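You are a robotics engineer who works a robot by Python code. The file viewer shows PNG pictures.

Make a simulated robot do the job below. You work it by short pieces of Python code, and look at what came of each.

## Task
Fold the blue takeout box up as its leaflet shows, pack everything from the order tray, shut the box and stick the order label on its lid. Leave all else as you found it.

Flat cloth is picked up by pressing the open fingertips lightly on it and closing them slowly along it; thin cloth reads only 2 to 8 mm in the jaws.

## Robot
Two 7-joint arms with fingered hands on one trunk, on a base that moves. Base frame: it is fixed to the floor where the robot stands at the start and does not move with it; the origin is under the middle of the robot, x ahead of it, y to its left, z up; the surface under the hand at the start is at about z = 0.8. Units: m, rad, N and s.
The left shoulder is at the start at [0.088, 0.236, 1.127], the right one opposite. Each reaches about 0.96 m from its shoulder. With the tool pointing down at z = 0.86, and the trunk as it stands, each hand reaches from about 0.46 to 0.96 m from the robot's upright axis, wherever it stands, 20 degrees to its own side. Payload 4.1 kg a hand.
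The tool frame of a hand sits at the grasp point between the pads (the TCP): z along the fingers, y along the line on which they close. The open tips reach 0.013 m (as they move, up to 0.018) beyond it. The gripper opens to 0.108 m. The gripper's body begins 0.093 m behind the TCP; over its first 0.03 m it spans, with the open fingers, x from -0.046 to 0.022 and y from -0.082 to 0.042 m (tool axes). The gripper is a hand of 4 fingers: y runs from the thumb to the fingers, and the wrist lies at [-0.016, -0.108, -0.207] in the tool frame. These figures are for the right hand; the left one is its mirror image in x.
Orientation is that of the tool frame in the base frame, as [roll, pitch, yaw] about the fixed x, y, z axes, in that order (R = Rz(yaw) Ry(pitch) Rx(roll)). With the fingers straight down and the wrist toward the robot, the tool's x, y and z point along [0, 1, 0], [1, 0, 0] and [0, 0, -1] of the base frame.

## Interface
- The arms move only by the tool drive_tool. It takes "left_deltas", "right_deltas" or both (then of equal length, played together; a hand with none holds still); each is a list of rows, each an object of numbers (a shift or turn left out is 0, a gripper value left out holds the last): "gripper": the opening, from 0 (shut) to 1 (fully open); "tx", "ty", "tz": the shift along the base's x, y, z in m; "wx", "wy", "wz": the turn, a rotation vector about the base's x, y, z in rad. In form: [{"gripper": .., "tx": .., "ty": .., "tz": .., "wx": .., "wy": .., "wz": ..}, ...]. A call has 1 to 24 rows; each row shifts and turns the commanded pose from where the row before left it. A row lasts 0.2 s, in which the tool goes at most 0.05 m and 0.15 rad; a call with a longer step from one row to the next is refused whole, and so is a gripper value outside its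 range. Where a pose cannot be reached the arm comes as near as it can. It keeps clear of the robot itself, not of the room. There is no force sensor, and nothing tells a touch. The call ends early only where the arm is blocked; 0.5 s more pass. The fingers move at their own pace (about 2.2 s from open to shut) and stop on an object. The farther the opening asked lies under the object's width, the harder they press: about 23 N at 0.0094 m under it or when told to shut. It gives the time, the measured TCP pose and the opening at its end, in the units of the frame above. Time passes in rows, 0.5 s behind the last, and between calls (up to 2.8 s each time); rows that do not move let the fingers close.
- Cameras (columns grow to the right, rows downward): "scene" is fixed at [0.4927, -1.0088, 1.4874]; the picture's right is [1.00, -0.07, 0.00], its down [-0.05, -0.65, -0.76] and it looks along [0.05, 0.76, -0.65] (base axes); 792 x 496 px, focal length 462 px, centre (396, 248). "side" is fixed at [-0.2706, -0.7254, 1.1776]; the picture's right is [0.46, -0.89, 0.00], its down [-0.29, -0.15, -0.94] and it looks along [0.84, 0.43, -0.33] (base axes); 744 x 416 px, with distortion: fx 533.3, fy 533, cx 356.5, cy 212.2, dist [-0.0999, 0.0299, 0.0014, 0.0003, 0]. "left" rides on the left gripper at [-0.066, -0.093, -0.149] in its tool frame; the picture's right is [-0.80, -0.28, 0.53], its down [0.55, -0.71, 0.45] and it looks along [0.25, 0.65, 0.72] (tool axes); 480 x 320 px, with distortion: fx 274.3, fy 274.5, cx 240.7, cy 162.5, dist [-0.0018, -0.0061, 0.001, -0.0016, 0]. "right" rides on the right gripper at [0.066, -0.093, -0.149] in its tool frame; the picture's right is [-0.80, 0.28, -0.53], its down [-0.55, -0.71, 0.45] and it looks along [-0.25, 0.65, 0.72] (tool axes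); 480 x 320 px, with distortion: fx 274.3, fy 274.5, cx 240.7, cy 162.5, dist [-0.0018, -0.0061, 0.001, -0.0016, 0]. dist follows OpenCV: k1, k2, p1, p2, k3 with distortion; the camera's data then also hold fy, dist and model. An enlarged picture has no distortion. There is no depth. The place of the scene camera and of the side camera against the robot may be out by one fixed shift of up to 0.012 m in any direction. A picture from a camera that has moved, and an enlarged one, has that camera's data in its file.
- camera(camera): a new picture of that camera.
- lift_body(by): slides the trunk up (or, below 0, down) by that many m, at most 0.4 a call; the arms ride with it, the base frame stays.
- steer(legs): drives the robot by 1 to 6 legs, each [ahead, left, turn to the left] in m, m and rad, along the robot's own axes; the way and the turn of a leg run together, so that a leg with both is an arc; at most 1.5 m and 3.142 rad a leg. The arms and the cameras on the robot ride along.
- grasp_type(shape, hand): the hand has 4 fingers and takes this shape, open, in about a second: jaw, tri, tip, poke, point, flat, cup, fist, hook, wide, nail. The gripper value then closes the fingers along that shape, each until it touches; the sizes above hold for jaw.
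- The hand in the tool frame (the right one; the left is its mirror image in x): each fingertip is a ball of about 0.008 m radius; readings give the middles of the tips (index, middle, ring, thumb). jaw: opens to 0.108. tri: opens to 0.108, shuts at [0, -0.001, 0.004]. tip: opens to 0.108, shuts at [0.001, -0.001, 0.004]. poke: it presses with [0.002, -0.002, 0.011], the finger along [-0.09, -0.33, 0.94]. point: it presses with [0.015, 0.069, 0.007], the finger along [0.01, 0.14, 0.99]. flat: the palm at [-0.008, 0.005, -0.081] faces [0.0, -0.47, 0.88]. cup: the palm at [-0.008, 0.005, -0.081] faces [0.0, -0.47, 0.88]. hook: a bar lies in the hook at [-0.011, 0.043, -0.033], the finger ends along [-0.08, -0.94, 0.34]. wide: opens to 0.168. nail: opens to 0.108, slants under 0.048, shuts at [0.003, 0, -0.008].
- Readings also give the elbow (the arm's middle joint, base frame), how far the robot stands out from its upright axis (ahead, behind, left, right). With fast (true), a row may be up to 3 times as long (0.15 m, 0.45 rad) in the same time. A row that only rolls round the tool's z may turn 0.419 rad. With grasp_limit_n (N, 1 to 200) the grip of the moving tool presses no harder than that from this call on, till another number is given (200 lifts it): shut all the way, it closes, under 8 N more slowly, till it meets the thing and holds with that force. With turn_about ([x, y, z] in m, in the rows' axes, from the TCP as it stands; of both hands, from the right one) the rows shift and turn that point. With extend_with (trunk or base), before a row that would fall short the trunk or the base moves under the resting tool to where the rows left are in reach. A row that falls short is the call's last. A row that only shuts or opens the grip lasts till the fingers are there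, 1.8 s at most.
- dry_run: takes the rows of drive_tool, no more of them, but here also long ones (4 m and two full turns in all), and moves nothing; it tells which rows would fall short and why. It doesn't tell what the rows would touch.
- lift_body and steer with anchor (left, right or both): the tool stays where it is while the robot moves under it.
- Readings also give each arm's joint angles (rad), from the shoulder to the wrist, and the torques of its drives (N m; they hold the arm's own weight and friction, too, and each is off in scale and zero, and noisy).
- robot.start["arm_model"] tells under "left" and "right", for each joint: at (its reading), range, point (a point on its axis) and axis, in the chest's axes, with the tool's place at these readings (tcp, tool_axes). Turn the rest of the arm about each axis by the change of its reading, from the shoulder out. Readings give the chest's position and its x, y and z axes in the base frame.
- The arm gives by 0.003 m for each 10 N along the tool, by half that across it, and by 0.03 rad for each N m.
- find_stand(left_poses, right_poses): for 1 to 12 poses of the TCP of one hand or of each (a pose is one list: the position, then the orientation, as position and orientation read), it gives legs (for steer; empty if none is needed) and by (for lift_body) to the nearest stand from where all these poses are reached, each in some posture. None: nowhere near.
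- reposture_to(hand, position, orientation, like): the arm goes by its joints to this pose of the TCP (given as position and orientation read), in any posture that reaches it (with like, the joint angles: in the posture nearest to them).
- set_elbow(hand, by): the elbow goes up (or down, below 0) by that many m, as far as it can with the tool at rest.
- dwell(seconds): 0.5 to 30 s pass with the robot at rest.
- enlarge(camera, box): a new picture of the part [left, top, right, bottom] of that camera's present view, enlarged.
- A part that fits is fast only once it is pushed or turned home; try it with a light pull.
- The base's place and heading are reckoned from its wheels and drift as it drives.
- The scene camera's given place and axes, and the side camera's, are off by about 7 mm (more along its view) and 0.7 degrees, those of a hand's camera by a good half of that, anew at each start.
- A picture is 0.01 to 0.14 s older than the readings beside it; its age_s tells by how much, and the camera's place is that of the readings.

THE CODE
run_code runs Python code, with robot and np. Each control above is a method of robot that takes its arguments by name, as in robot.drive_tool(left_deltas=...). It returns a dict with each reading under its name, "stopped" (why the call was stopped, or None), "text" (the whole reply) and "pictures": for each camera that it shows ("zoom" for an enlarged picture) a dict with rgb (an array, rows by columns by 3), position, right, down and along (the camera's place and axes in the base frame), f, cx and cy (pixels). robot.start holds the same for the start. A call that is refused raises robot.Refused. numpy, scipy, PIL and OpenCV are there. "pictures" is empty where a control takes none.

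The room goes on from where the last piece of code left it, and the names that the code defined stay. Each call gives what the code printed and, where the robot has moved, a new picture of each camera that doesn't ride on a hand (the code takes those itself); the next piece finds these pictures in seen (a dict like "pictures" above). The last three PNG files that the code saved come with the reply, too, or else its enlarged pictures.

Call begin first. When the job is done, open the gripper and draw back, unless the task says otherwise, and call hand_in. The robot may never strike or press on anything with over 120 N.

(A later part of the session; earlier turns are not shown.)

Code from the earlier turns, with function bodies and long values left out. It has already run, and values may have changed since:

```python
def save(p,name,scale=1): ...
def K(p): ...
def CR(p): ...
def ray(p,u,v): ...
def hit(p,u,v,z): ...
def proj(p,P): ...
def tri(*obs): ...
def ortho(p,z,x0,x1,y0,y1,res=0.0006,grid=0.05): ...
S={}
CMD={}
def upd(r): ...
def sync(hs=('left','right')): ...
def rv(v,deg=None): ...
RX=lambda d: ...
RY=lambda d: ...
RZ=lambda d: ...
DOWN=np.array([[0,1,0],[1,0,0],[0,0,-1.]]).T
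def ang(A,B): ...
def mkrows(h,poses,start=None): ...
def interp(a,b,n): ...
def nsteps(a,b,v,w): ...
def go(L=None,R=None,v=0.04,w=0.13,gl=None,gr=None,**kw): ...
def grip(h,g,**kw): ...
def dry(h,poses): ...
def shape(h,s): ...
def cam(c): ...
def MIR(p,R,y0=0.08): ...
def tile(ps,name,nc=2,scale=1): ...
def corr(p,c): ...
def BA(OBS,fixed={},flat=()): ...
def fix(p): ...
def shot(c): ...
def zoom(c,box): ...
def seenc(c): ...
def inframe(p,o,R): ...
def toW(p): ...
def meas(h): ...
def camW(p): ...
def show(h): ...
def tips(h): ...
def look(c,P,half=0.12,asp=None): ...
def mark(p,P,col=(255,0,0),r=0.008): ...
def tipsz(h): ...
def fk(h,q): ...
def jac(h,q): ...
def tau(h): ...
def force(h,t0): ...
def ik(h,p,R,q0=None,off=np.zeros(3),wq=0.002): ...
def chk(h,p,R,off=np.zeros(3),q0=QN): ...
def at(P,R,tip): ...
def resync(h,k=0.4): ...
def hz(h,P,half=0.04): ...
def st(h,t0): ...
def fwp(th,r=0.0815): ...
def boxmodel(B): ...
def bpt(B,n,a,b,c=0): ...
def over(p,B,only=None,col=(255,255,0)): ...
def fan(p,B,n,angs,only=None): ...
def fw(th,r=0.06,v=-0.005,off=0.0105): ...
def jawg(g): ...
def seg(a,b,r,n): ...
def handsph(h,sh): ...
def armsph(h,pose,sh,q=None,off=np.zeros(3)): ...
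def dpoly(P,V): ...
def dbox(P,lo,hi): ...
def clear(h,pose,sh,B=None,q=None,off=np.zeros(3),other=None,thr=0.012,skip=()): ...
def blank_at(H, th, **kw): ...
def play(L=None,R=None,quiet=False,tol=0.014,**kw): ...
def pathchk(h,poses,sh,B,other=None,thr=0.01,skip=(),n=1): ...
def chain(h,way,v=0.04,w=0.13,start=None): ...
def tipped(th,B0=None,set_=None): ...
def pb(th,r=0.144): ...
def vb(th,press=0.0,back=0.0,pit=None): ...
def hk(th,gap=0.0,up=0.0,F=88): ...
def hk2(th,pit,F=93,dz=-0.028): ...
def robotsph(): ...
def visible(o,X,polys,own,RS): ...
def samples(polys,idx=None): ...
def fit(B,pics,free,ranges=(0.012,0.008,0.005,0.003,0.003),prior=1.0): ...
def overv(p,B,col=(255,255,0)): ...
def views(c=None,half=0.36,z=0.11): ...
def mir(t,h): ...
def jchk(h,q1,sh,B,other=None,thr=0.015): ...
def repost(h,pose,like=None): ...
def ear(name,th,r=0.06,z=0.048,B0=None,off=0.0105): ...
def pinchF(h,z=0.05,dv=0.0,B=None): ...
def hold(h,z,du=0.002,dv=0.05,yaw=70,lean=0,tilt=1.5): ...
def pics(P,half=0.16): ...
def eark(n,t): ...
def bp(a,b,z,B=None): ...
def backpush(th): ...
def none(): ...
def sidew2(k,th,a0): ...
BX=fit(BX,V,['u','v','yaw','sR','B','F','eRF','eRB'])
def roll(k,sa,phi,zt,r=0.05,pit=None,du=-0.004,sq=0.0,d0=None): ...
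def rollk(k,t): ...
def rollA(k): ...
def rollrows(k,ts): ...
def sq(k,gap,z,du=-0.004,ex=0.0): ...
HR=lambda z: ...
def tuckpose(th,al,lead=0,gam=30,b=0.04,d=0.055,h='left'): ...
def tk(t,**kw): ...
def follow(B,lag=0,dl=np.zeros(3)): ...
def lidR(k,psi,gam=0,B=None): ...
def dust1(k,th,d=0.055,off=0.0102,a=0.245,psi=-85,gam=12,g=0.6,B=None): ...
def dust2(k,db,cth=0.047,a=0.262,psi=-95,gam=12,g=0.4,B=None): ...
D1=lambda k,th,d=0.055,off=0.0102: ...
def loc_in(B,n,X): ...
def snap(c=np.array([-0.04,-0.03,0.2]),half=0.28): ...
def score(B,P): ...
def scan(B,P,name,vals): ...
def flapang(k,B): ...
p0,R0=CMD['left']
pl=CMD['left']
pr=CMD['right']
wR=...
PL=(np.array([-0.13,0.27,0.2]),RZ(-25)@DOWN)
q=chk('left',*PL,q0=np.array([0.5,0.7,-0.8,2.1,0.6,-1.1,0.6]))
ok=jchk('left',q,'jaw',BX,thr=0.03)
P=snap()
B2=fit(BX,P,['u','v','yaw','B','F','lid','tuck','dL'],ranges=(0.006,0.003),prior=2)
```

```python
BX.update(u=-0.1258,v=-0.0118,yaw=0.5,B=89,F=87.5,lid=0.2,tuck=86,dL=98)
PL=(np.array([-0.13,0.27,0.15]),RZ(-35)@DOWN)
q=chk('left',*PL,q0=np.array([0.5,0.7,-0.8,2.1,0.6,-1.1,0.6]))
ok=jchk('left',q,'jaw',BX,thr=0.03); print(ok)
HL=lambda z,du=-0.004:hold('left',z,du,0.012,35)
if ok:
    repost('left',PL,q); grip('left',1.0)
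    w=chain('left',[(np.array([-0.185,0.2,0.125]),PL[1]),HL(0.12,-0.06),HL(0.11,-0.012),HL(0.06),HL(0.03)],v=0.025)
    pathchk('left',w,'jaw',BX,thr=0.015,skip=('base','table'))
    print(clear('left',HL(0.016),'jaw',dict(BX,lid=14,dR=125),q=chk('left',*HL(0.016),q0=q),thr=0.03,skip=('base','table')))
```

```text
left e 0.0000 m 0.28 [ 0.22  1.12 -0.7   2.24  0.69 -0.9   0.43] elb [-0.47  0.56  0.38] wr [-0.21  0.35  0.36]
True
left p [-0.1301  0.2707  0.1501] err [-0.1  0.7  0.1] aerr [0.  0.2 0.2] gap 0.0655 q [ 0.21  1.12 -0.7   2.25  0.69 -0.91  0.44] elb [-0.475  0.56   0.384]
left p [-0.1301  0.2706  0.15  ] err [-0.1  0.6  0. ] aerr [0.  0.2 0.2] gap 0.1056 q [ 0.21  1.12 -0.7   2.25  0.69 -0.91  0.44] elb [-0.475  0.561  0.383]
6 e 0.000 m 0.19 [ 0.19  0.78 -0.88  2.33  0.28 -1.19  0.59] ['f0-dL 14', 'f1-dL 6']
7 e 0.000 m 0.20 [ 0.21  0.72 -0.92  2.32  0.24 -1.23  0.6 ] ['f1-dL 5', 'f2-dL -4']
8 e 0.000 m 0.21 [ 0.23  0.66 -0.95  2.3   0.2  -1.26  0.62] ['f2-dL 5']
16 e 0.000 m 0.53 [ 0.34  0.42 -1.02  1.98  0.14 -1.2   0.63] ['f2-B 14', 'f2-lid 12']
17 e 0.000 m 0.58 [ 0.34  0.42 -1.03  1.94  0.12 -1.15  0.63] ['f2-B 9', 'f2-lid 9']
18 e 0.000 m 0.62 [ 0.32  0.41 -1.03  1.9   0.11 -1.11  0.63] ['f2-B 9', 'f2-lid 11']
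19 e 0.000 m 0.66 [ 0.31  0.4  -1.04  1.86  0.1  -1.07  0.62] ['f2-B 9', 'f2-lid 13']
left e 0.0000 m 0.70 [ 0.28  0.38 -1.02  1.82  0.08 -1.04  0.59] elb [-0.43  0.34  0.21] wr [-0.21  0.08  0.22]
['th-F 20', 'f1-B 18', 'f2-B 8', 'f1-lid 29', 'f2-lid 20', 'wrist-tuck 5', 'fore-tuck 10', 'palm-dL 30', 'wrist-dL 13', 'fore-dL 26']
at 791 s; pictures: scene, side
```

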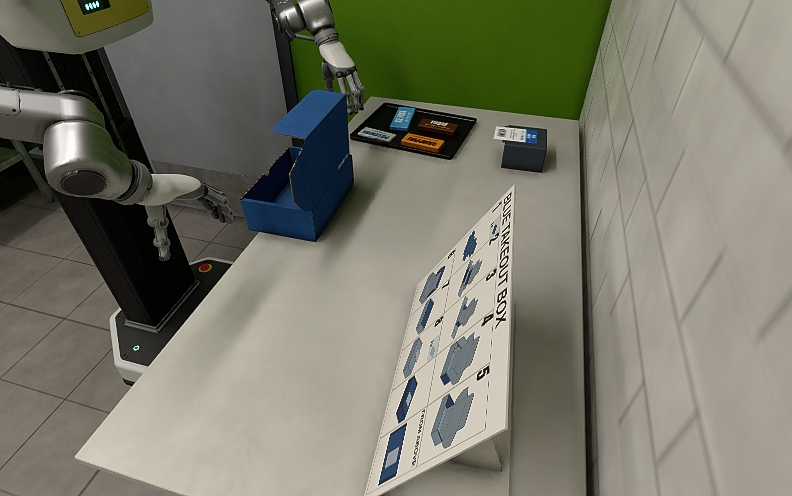

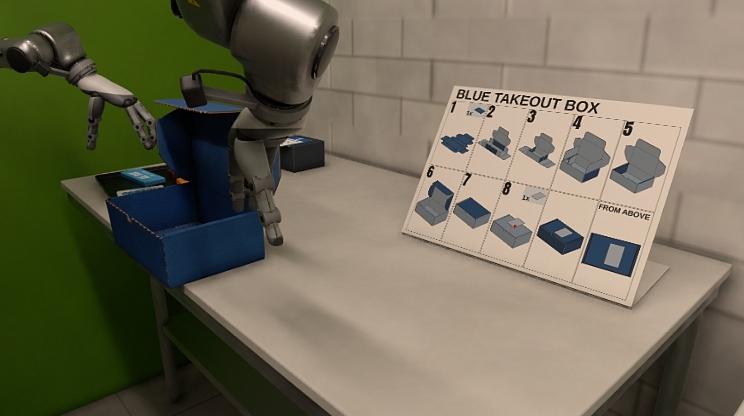

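```python
HL=lambda z,du=-0.007:hold('left',z,du,0.012,38)
w=chain('left',[(np.array([-0.208,0.2,0.118]),PL[1]),HL(0.115,-0.08)],v=0.025)
pathchk('left',w,'jaw',BX,thr=0.015,skip=('base','table'))
w[0]=w[0]+(0.6,); play(L=w)
w=chain('left',[HL(0.11,-0.014),HL(0.06),HL(0.03)],v=0.018)
w[1]=w[1]+(1.0,)
pathchk('left',[x[:2] for x in w],'jaw',BX,thr=0.012,skip=('base','table'))
play(L=w[:4]); grip('left',1.0); play(L=w[4:])
go(L=HL(0.021),v=0.005); t0L=tau('left'); st('left',t0L)
go(L=HL(0.006),v=0.004); st('left',t0L)
P=snap(); B2=fit(BX,P,['u','v','yaw','B','F','lid','tuck','dL'],ranges=(0.006,0.003),prior=2)
tile([overv(p,B2) for p in P],'a.png'); none()
```

```text
8 e 0.000 m 0.17 [ 0.16  0.72 -0.93  2.34  0.21 -1.22  0.58] ['f2-dL 15']
13 e 0.000 m 0.29 [ 0.26  0.45 -1.07  2.23  0.07 -1.35  0.62] []
left p [-0.2038 -0.0032  0.1151] err [ 2.1 -2.7  0.1] aerr [ 0.2 -0.2  0. ] gap 0.0649 q [ 0.26  0.44 -1.07  2.23  0.05 -1.37  0.62] elb [-0.443  0.359  0.212]
8 e 0.000 m 0.64 [ 0.3   0.41 -1.02  1.87  0.14 -1.06  0.55] []
left p [-0.1394 -0.0019  0.109 ] err [ 0.5 -2.  -1. ] aerr [ 0.2 -0.2  0. ] gap 0.1059 q [ 0.36  0.44 -1.    2.09  0.19 -1.28  0.59] elb [-0.401  0.357  0.228]
left p [-0.1392 -0.0021  0.1088] err [ 0.7 -2.1 -1.2] aerr [ 0.2 -0.2  0. ] gap 0.1052 q [ 0.36  0.44 -1.    2.09  0.18 -1.28  0.59] elb [-0.401  0.357  0.228]
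left p [-0.1334 -0.0014  0.0296] err [-0.5 -1.6 -0.4] aerr [ 0.2 -0.2  0. ] gap 0.1052 q [ 0.3   0.41 -1.03  1.88  0.12 -1.06  0.56] elb [-0.424  0.348  0.216]
left p [-0.1336 -0.0015  0.0207] err [-0.7 -1.6 -0.3] aerr [ 0.2 -0.2  0. ] gap 0.1052 q [ 0.29  0.4  -1.03  1.85  0.11 -1.04  0.56] elb [-0.425  0.348  0.214]
err [-0.7 -1.6 -0.3] idx [-0.0896 -0.0455  0.018 ] th [-0.1785  0.0412  0.0166] F [0. 0. 0.]
left p [-0.1316 -0.0009  0.0141] err [ 1.3 -1.   8.1] aerr [ 0.2 -0.6  0. ] gap 0.1061 q [ 0.29  0.4  -1.03  1.83  0.1  -1.01  0.55] elb [-0.427  0.347  0.217]
err [ 1.3 -1.   8.1] idx [-0.0876 -0.0449  0.0117] th [-0.1772  0.0434  0.0113] F [  1.7  -1.5 -16.4]
{'u': -0.1249, 'v': -0.0121, 'yaw': 0.6, 'B': 89.7, 'F': 87.2, 'lid': -0.3, 'tuck': 86.0, 'dL': 99.0}
at 799 s; pictures: scene, side, a.png, n.png
```

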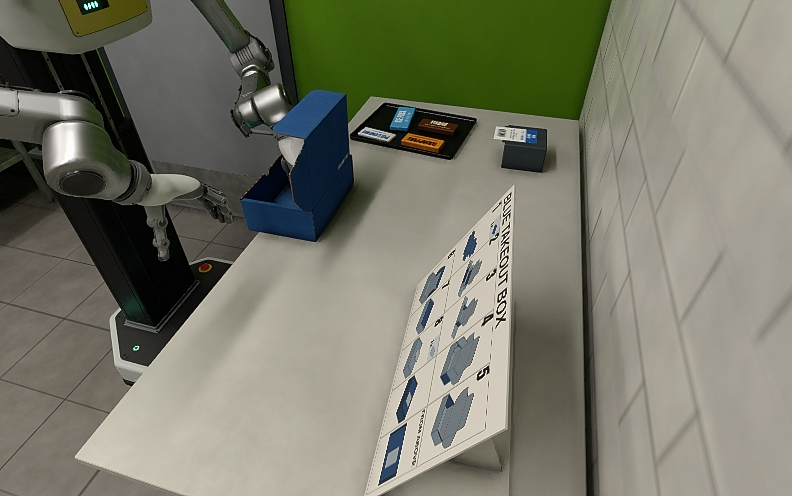

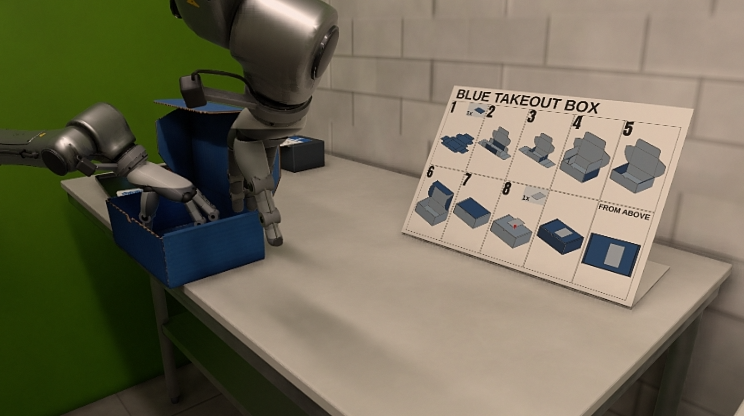

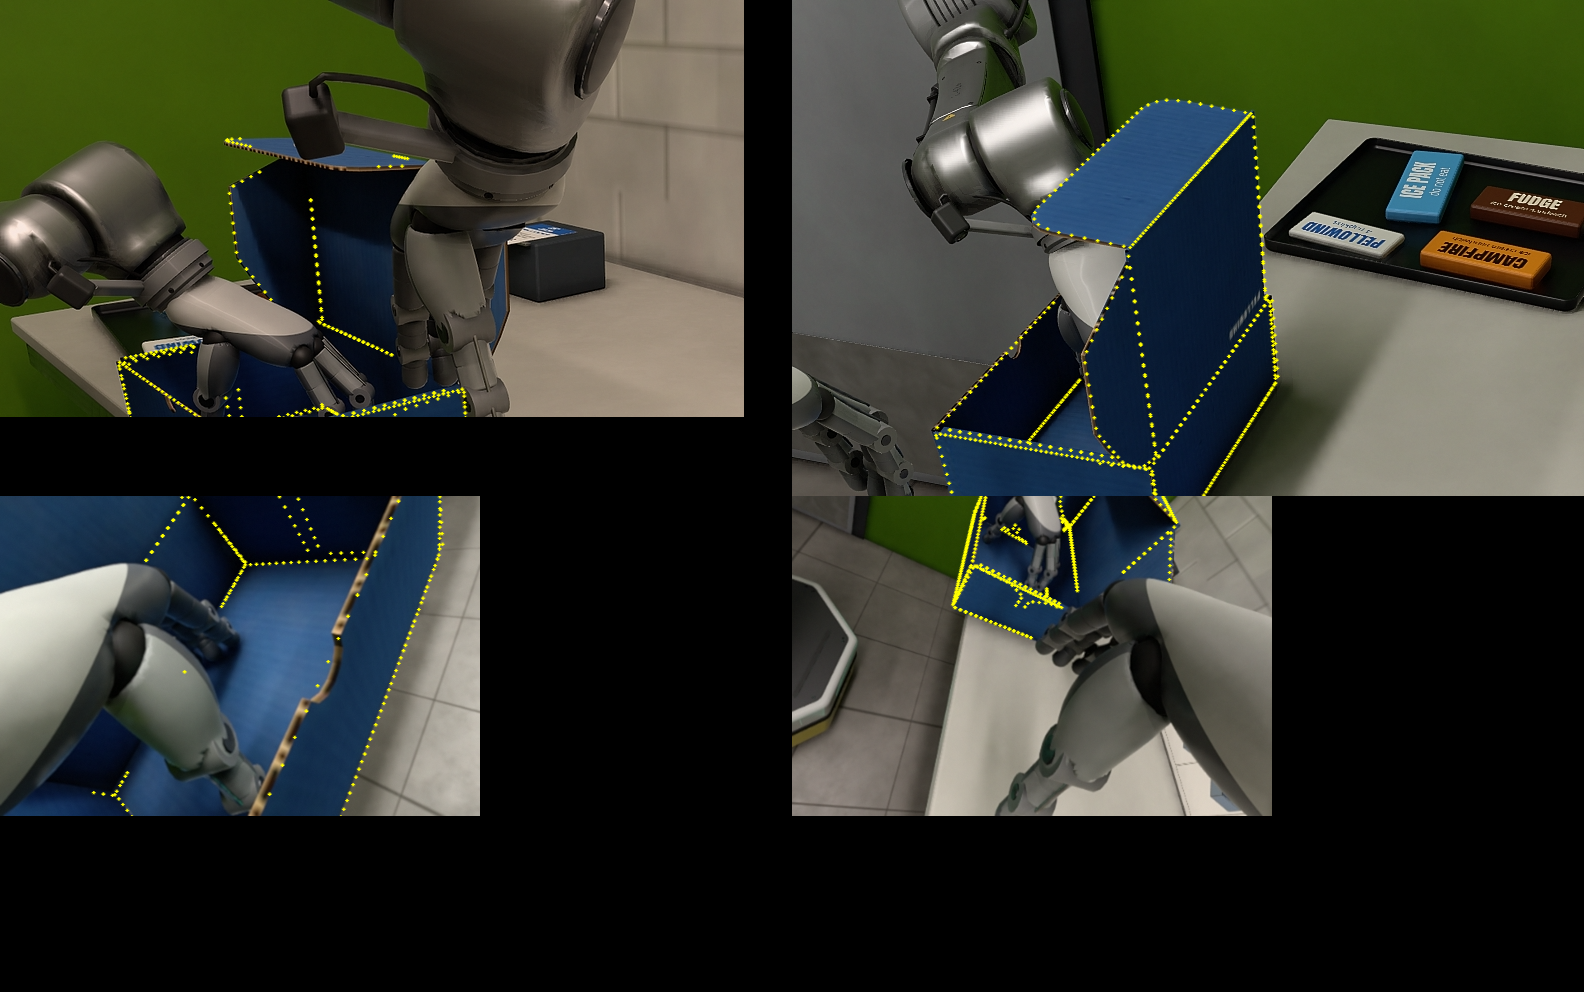

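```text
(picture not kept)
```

```python
BX.update(u=-0.1253,v=-0.012,B=89.3,lid=0)
othL=armsph('left',meas('left'),'jaw',np.array(S['left_joint angles']))
ps=D1('R',0,0.15,0.025)[0]; PR=(ps[0]+np.array([-0.06,-0.10,0.08]),ps[1])
q=chk('right',*PR,q0=np.array([0.5,1.2,-1.3,1.4,0.3,0.9,2.1]))
ok=jchk('right',q,'jaw',BX,other=othL,thr=0.03); print(ok)
if ok:
    repost('right',PR,q); grip('right',0.6)
    w=chain('right',[D1('R',0,0.13,0.025)[0],D1('R',0,0.06,0.024)[0]],v=0.02); pathchk('right',w,'jaw',BX,other=othL,thr=0.012)
    play(R=w); t0R=tau('right')
    tile(snap(),'a.png'); none()
```

```text
right e 0.0000 m 0.91 [ 0.4   1.4  -1.23  1.54  0.41  0.97  2.09] elb [-0.45 -0.62  0.48] wr [-0.19 -0.6   0.27]
True
right p [-0.1114 -0.383   0.2528] err [ 0.4  0.6 -0.3] aerr [-0.  -0.2  0. ] gap 0.1041 q [ 0.4   1.41 -1.24  1.56  0.43  0.97  2.07] elb [-0.454 -0.618  0.486]
right p [-0.1114 -0.3832  0.2527] err [ 0.5  0.4 -0.4] aerr [-0.  -0.2 -0.1] gap 0.0654 q [ 0.4   1.41 -1.24  1.56  0.43  0.97  2.07] elb [-0.454 -0.618  0.486]
11 e 0.000 m 0.96 [ 0.48  1.01 -1.22  1.55  0.42  0.58  1.96] []
right p [-0.0528 -0.1922  0.1735] err [0.9 1.4 0.4] aerr [ 0.2 -0.1 -0.1] gap 0.0655 q [ 0.47  1.02 -1.21  1.56  0.42  0.58  1.95] elb [-0.387 -0.55   0.367]
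at 808 s; pictures: scene, side, a.png, n.png
```

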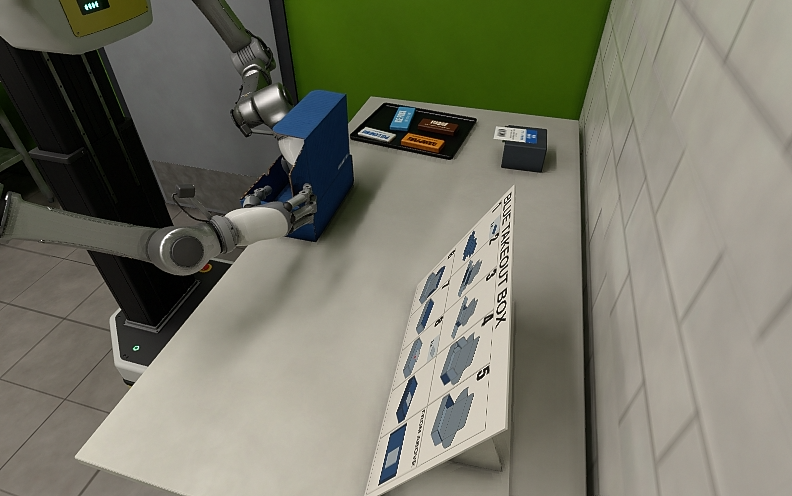

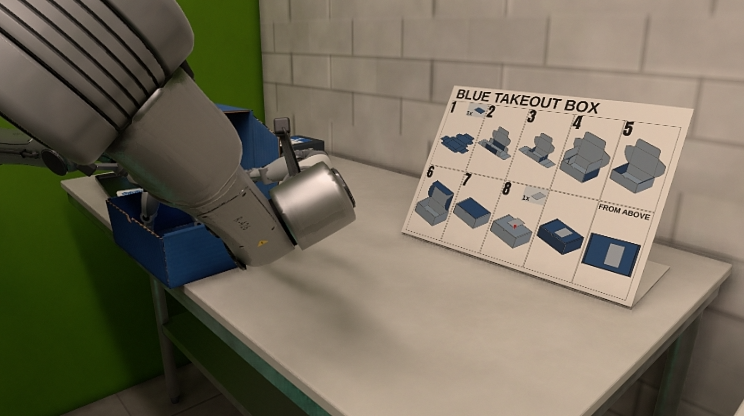

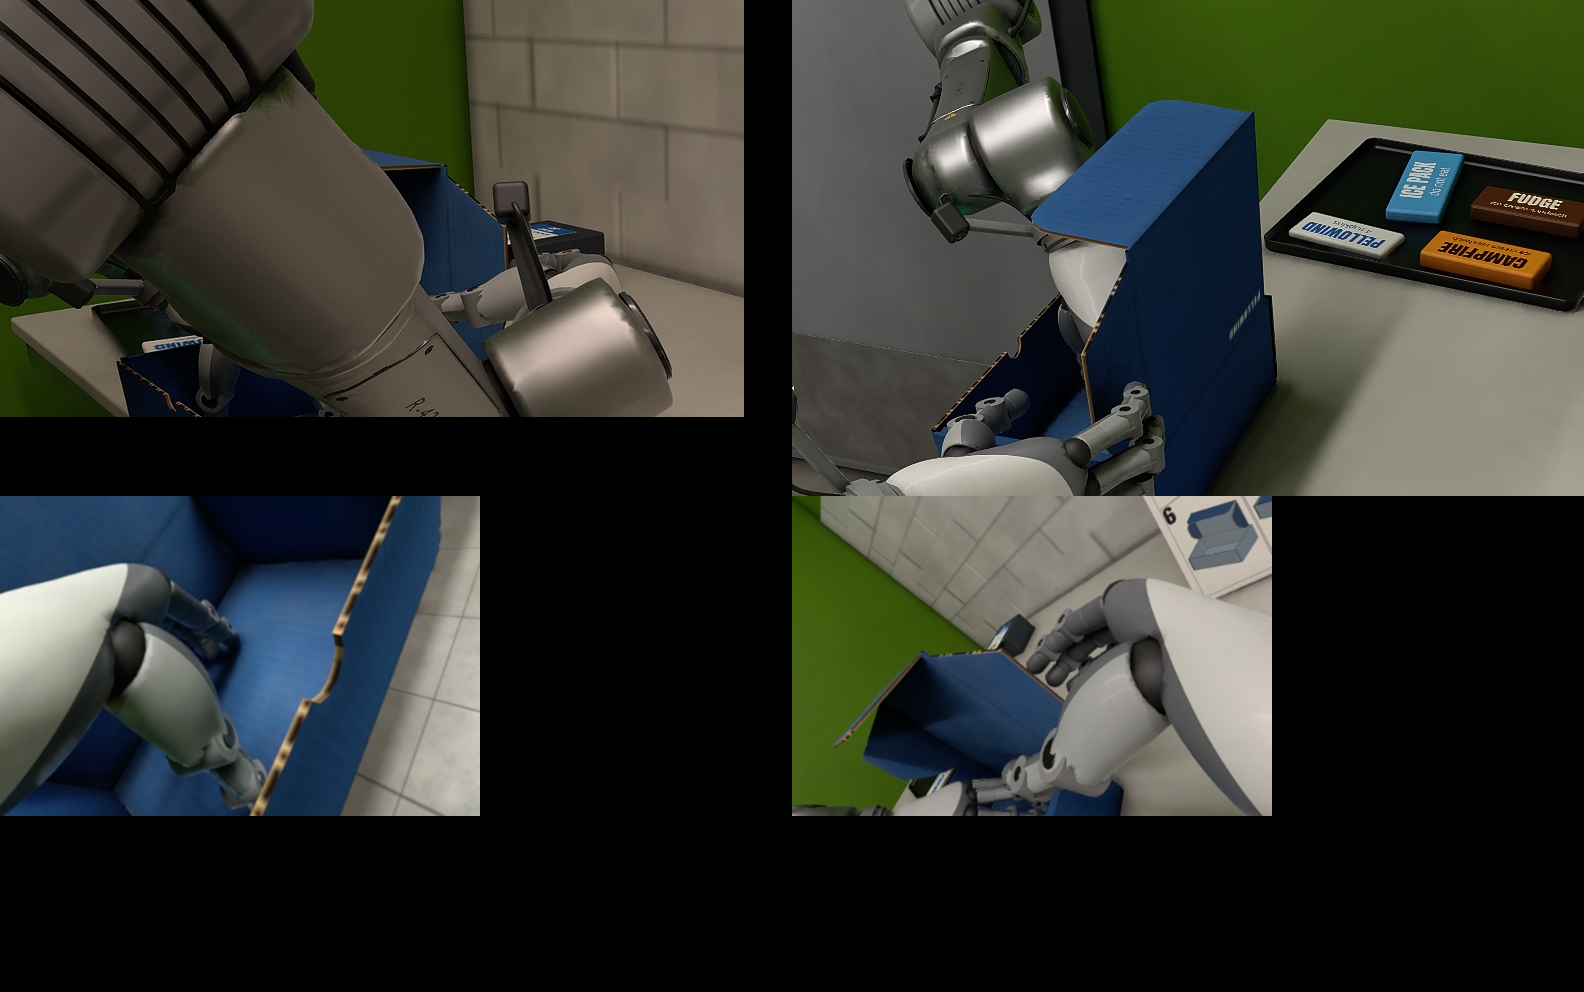

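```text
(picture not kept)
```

```python
Bp=dict(BX,B=88.3,lid=2.5)
w=chain('right',[dust1('R',th,0.059,psi=-98,gam=8,B=Bp)[0] for th in (0,20,35,50,62)],v=0.006,w=0.05)
pathchk('right',w,'jaw',BX,other=othL,thr=0.012,skip=('dR',))
play(R=w); st('right',t0R)
P=snap()
B2=scan(dict(BX,dR=48),P[1:2],'lid',np.arange(0,24,1.5))
B2=fit(B2,P,['B','lid','tuck','dR'],ranges=(0.006,0.003),prior=3); print(flapang('R',B2))
tile([overv(p,B2) for p in P],'a.png'); none()
```

```text
15 e 0.000 m 0.74 [ 0.28  1.04 -1.1   1.78  0.4   0.46  1.81] []
right p [-0.1252 -0.1736  0.172 ] err [ 0.8 -2.7  0.3] aerr [-0.3  0.1 -0.3] gap 0.0663 q [ 0.27  1.04 -1.09  1.79  0.41  0.45  1.8 ] elb [-0.448 -0.563  0.353]
err [ 0.8 -2.7  0.3] idx [-0.0865 -0.1626  0.1813] th [-0.1653 -0.177   0.1674] F [-7.8  2.3  0.2]
{'B': 90.9, 'lid': 11.1, 'tuck': 86.8, 'dR': 49.4}
[(np.float64(46.0), np.float64(0.044)), (np.float64(46.2), np.float64(0.049)), (np.float64(42.3), np.float64(0.054))]
at 812 s; pictures: scene, side, a.png, n.png
```

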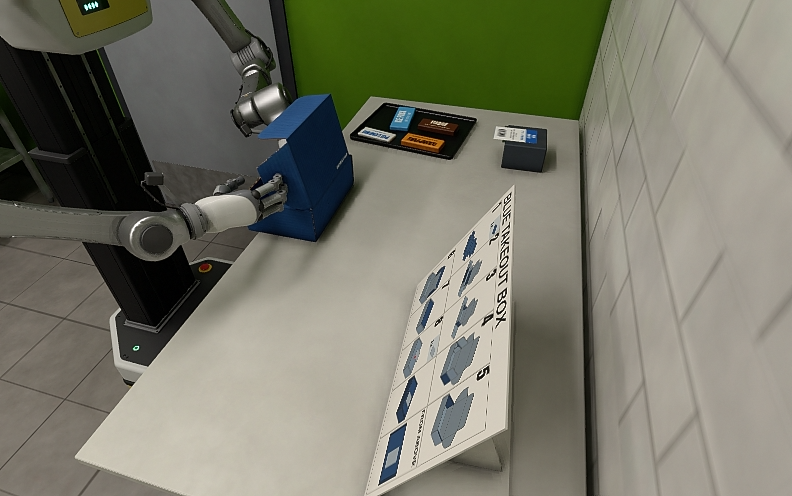

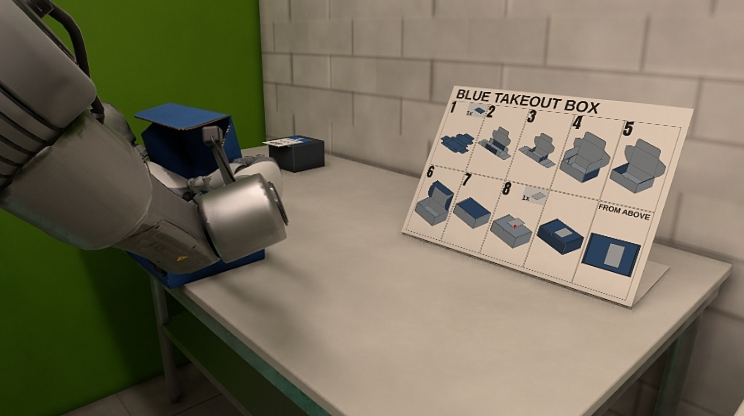

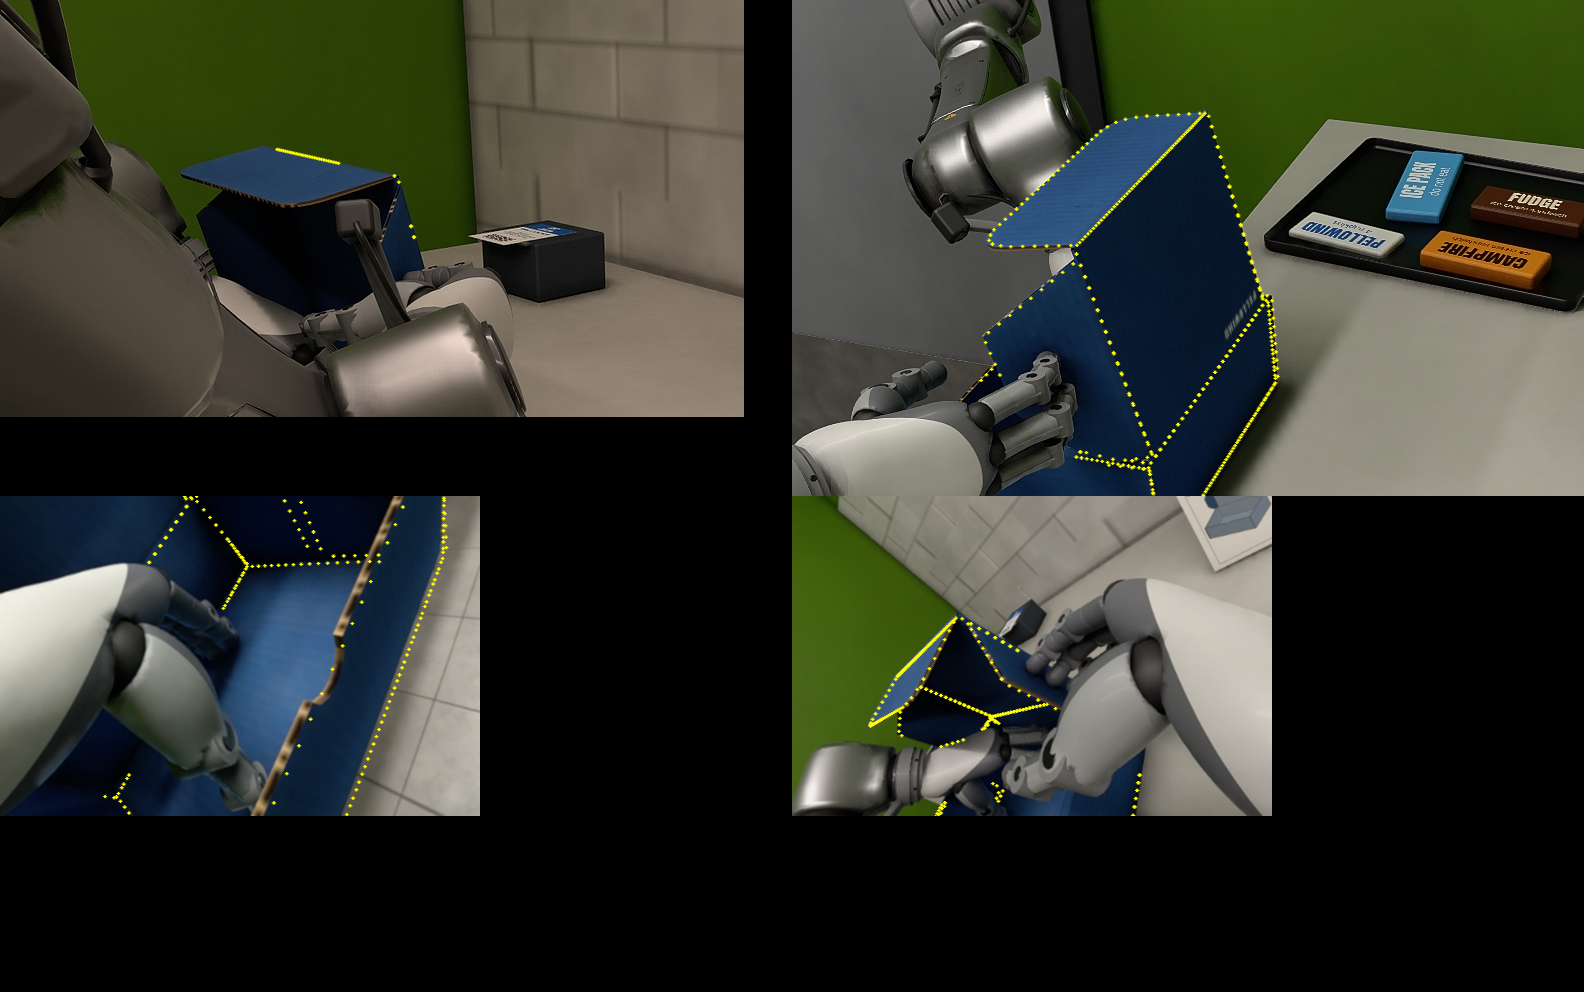

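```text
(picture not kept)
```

```python
p0,R0=CMD['right']
w=chain('right',[(p0+np.array([-0.006,0.014,0]),R0),(p0+np.array([-0.008,0.028,0]),R0),(p0+np.array([-0.006,0.044,0]),R0),(p0+np.array([-0.003,0.051,0]),R0)],v=0.005)
play(R=w); st('right',t0R)
P=snap()
B2=scan(dict(B2,dR=118,B=89),P[1:2],'lid',np.arange(-6,14,1.5))
B2=scan(B2,[P[1],P[3]],'dR',np.arange(106,132,2))
B2=fit(B2,P,['B','lid','tuck','dR'],ranges=(0.005,0.003),prior=3); print(flapang('R',B2))
tile([overv(p,B2) for p in P],'a.png'); none()
```

```text
right p [-0.1284 -0.1203  0.1717] err [ 0.7 -0.4  0. ] aerr [-0.1  0.1 -0.1] gap 0.0653 q [ 0.26  0.95 -1.06  1.84  0.4   0.32  1.76] elb [-0.444 -0.542  0.32 ]
err [ 0.7 -0.4  0. ] idx [-0.0906 -0.1088  0.1802] th [-0.1684 -0.1239  0.1672] F [-5.3  4.9 -1.5]
{'B': 90.1, 'lid': 2.0, 'tuck': 86.8, 'dR': 130.5}
[(np.float64(121.4), np.float64(0.049)), (np.float64(118.2), np.float64(0.048)), (np.float64(112.8), np.float64(0.044))]
at 815 s; pictures: scene, side, a.png, n.png
```

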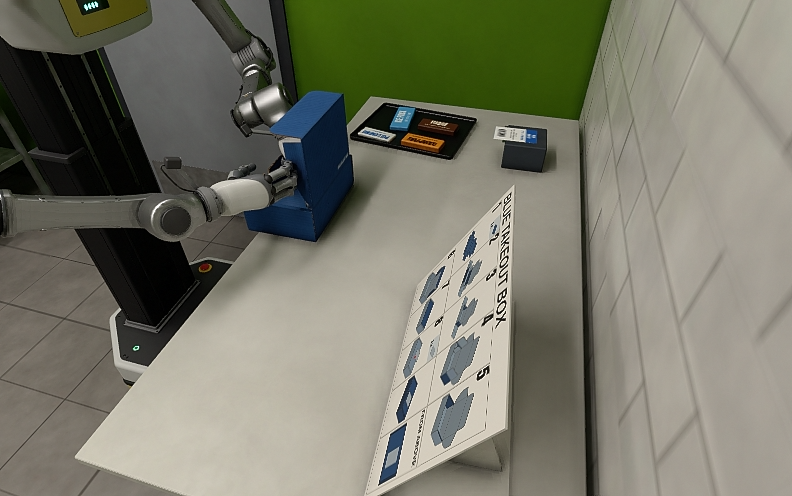

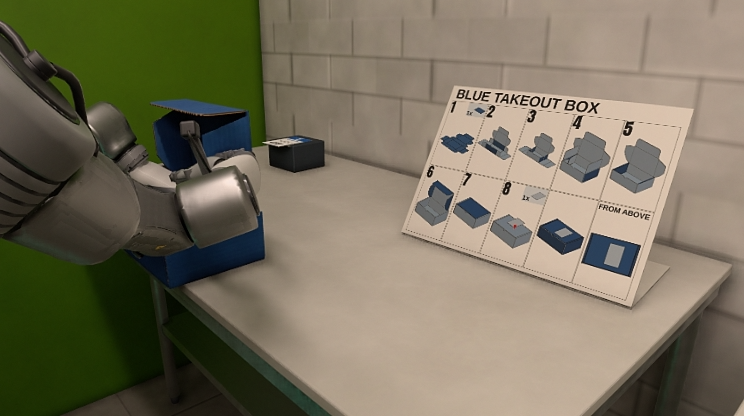

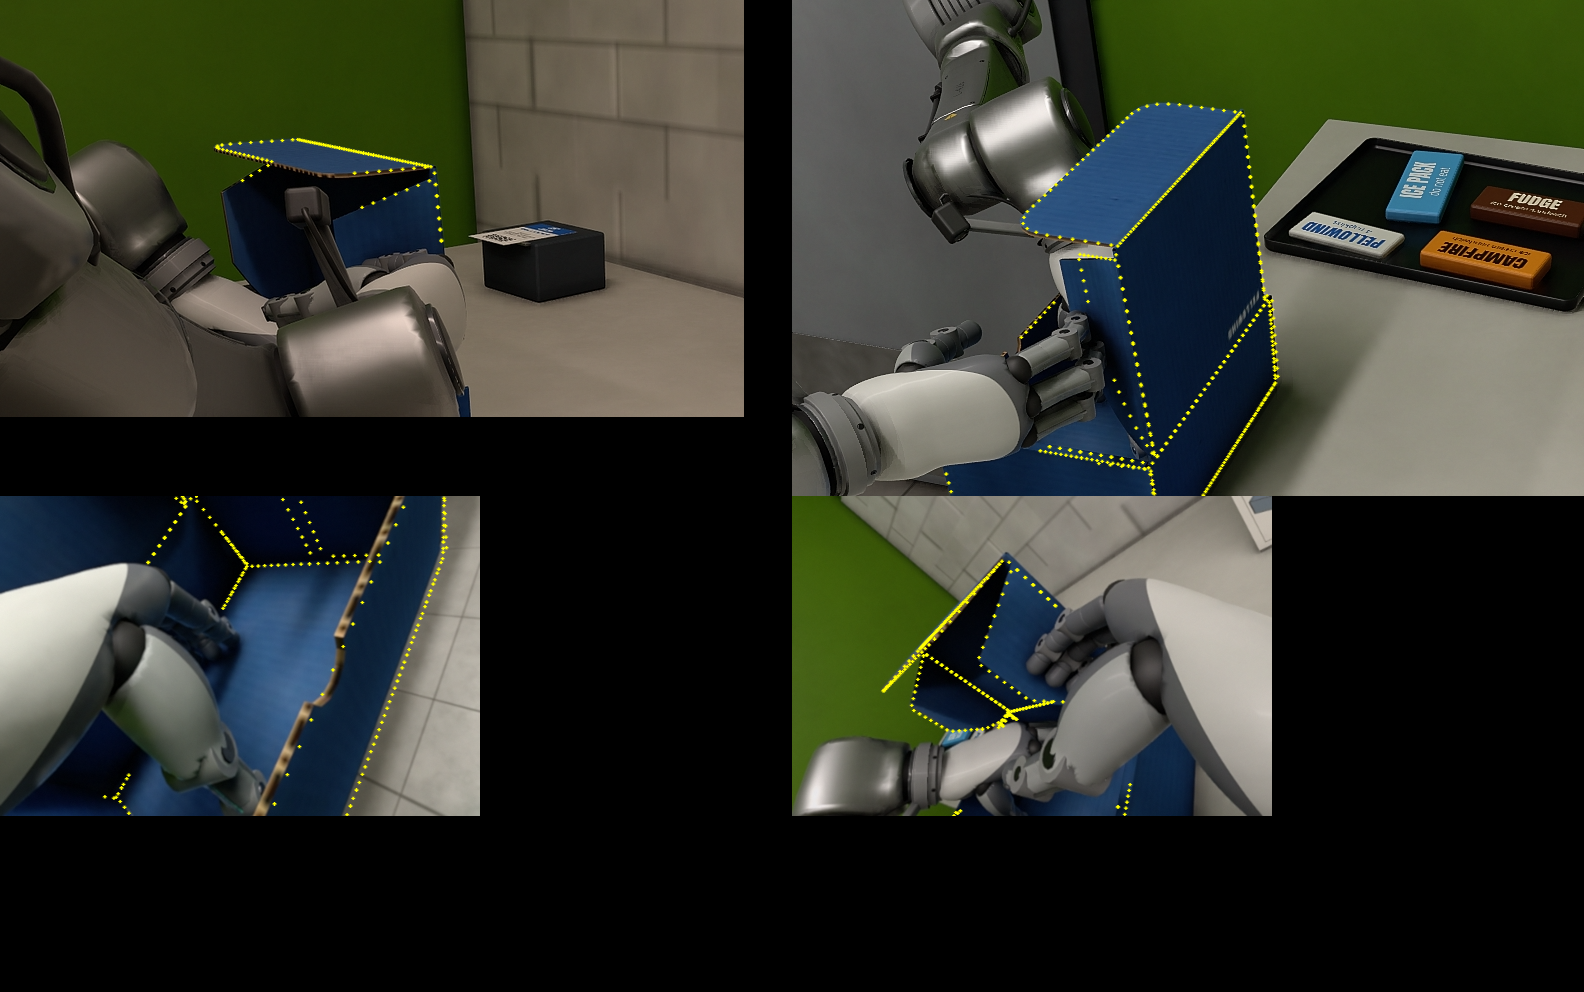

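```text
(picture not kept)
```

```python
p1=CMD['right'][0]
play(R=chain('right',[(p1+np.array([0.001,0.002,0]),R0)],v=0.003))
PUSHR=CMD['right']
play(R=chain('right',[(p1+np.array([-0.004,-0.015,0]),R0),(p1+np.array([-0.006,-0.09,0]),R0)],v=0.008))
P=snap()
B2=scan(dict(B2,dR=90,lid=1),P[1:2],'dR',np.arange(76,104,1.5))
B2=fit(B2,P,['u','v','yaw','B','lid','tuck','dR'],ranges=(0.005,0.003),prior=3)
tile([overv(p,B2) for p in P],'a.png'); none()
```

```text
right p [-0.1274 -0.1187  0.1721] err [ 0.6 -0.8  0.4] aerr [-0.  0.  0.] gap 0.0672 q [ 0.26  0.94 -1.06  1.84  0.4   0.32  1.76] elb [-0.444 -0.539  0.32 ]
right p [-0.1341 -0.211   0.1715] err [ 0.9 -1.1 -0.2] aerr [-0.1  0.1 -0.1] gap 0.0662 q [ 0.25  1.11 -1.1   1.76  0.39  0.56  1.84] elb [-0.457 -0.578  0.37 ]
{'u': -0.1236, 'v': -0.0137, 'yaw': 0.5, 'B': 91.2, 'lid': -1.5, 'tuck': 86.5, 'dR': 85.8}
at 820 s; pictures: scene, side, a.png, n.png
```

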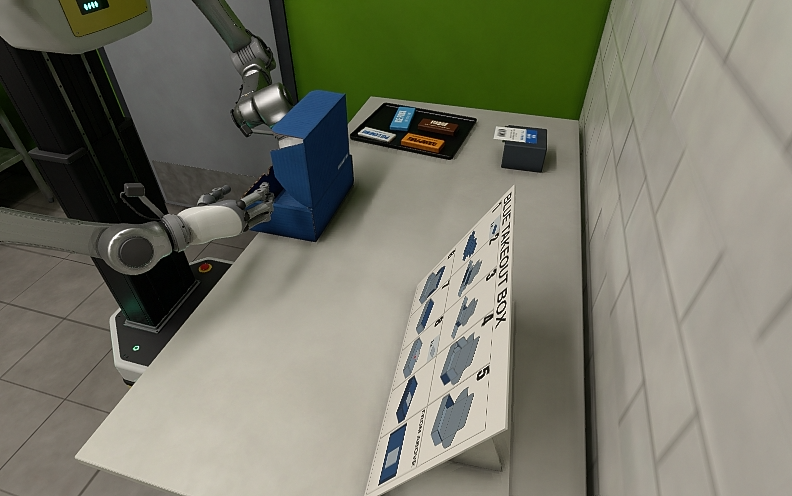

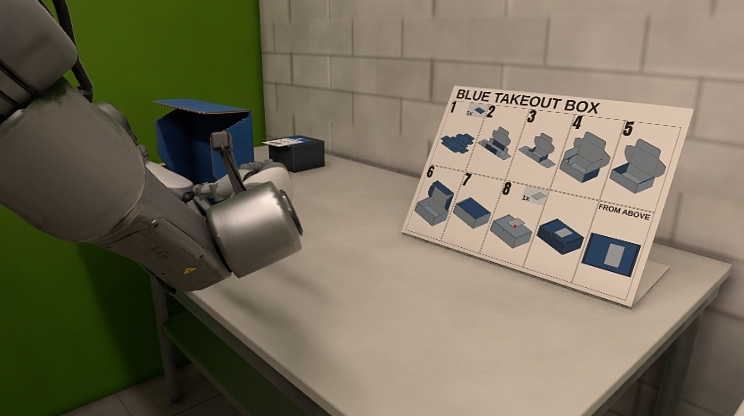

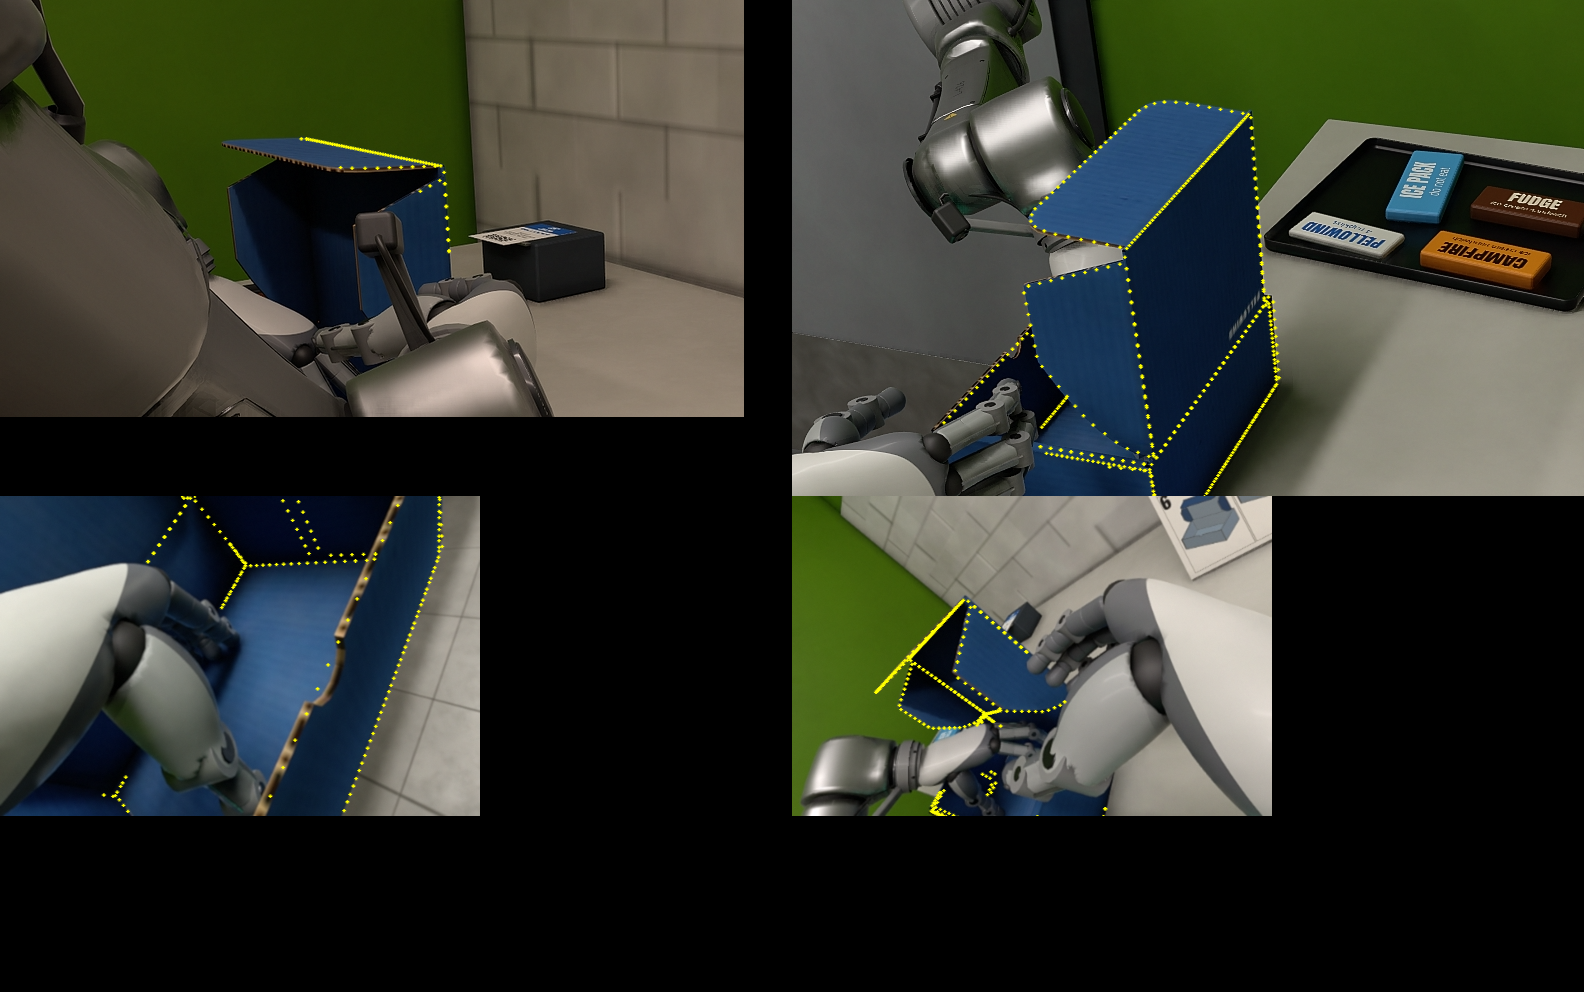

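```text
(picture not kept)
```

```python
p2=PUSHR[0]
play(R=chain('right',[(p1+np.array([-0.004,-0.025,0]),R0)],v=0.015))
play(R=chain('right',[(p1+np.array([-0.004,-0.012,0]),R0),(p2,R0),(p2+np.array([0.005,0.005,0]),R0)],v=0.004))
P=snap(); B3=fit(dict(B2,dR=127,lid=-1),P,['B','lid'],ranges=(0.005,0.003),prior=3); print(flapang('R',B3))
play(R=chain('right',[(p1+np.array([-0.004,-0.015,0]),R0),(p1+np.array([-0.006,-0.06,0]),R0)],v=0.008)+chain('right',[(p1+np.array([-0.0,-0.2,0.06]),R0)],start=(p1+np.array([-0.006,-0.06,0]),R0)))
P=snap()
B2=scan(dict(B2,dR=90),P[1:2],'dR',np.arange(80,104,1.5))
B2=fit(B2,P,['u','v','yaw','B','lid','tuck','dR','dL'],ranges=(0.005,0.003),prior=3)
tile([overv(p,B2) for p in P],'a.png'); none()
```

```text
right p [-0.1336 -0.1459  0.1721] err [-0.6 -0.9  0.4] aerr [-0.1  0.2 -0.1] gap 0.0661 q [ 0.24  1.   -1.07  1.83  0.39  0.38  1.78] elb [-0.451 -0.552  0.333]
right p [-0.1236 -0.1132  0.1716] err [-0.6 -0.3 -0.1] aerr [-0.1  0.2 -0.2] gap 0.0658 q [ 0.27  0.92 -1.06  1.83  0.39  0.31  1.77] elb [-0.441 -0.537  0.318]
{'B': 91.1, 'lid': -1.9}
[(np.float64(129.5), np.float64(0.053)), (np.float64(127.2), np.float64(0.05)), (np.float64(123.7), np.float64(0.045))]
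right p [-0.1302 -0.32    0.2306] err [-1.2 -0.1 -1.1] aerr [-0.2  0.1 -0.1] gap 0.0658 q [ 0.29  1.35 -1.13  1.71  0.41  0.79  1.97] elb [-0.464 -0.614  0.456]
{'u': -0.1238, 'v': -0.0127, 'yaw': 0.3, 'B': 91.1, 'lid': -1.9, 'tuck': 86.9, 'dR': 92.2, 'dL': 92.2}
at 828 s; pictures: scene, side, a.png, n.png
```

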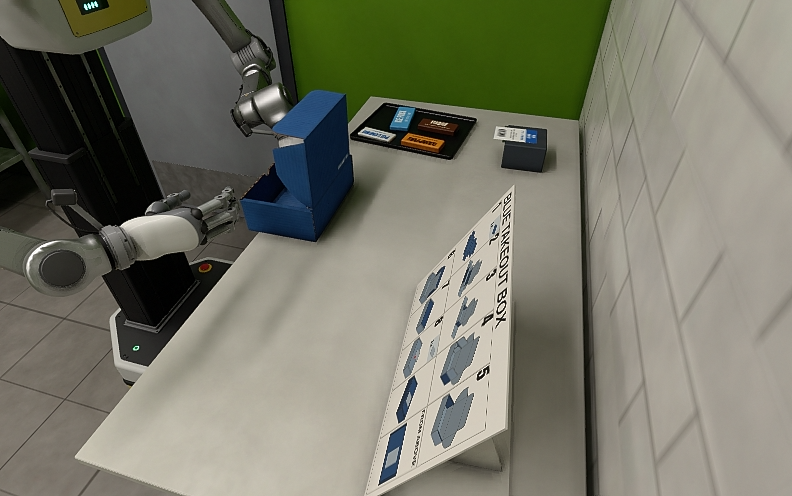

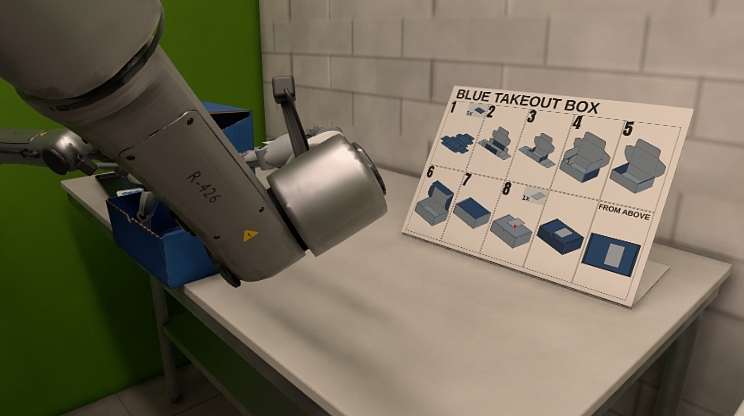

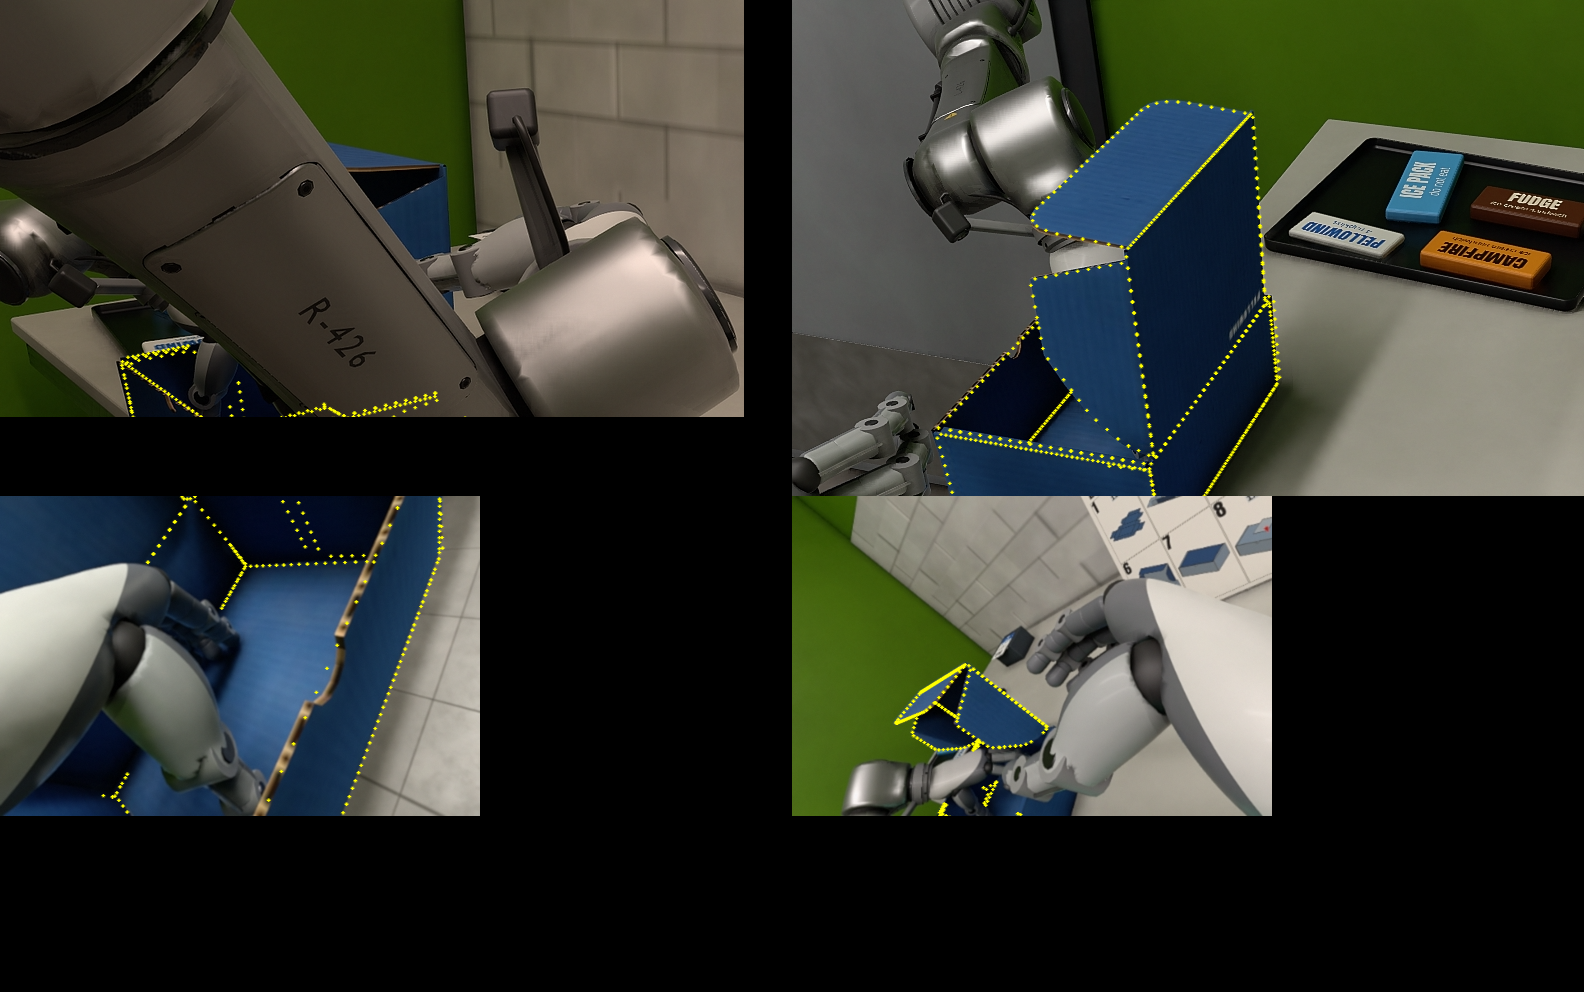

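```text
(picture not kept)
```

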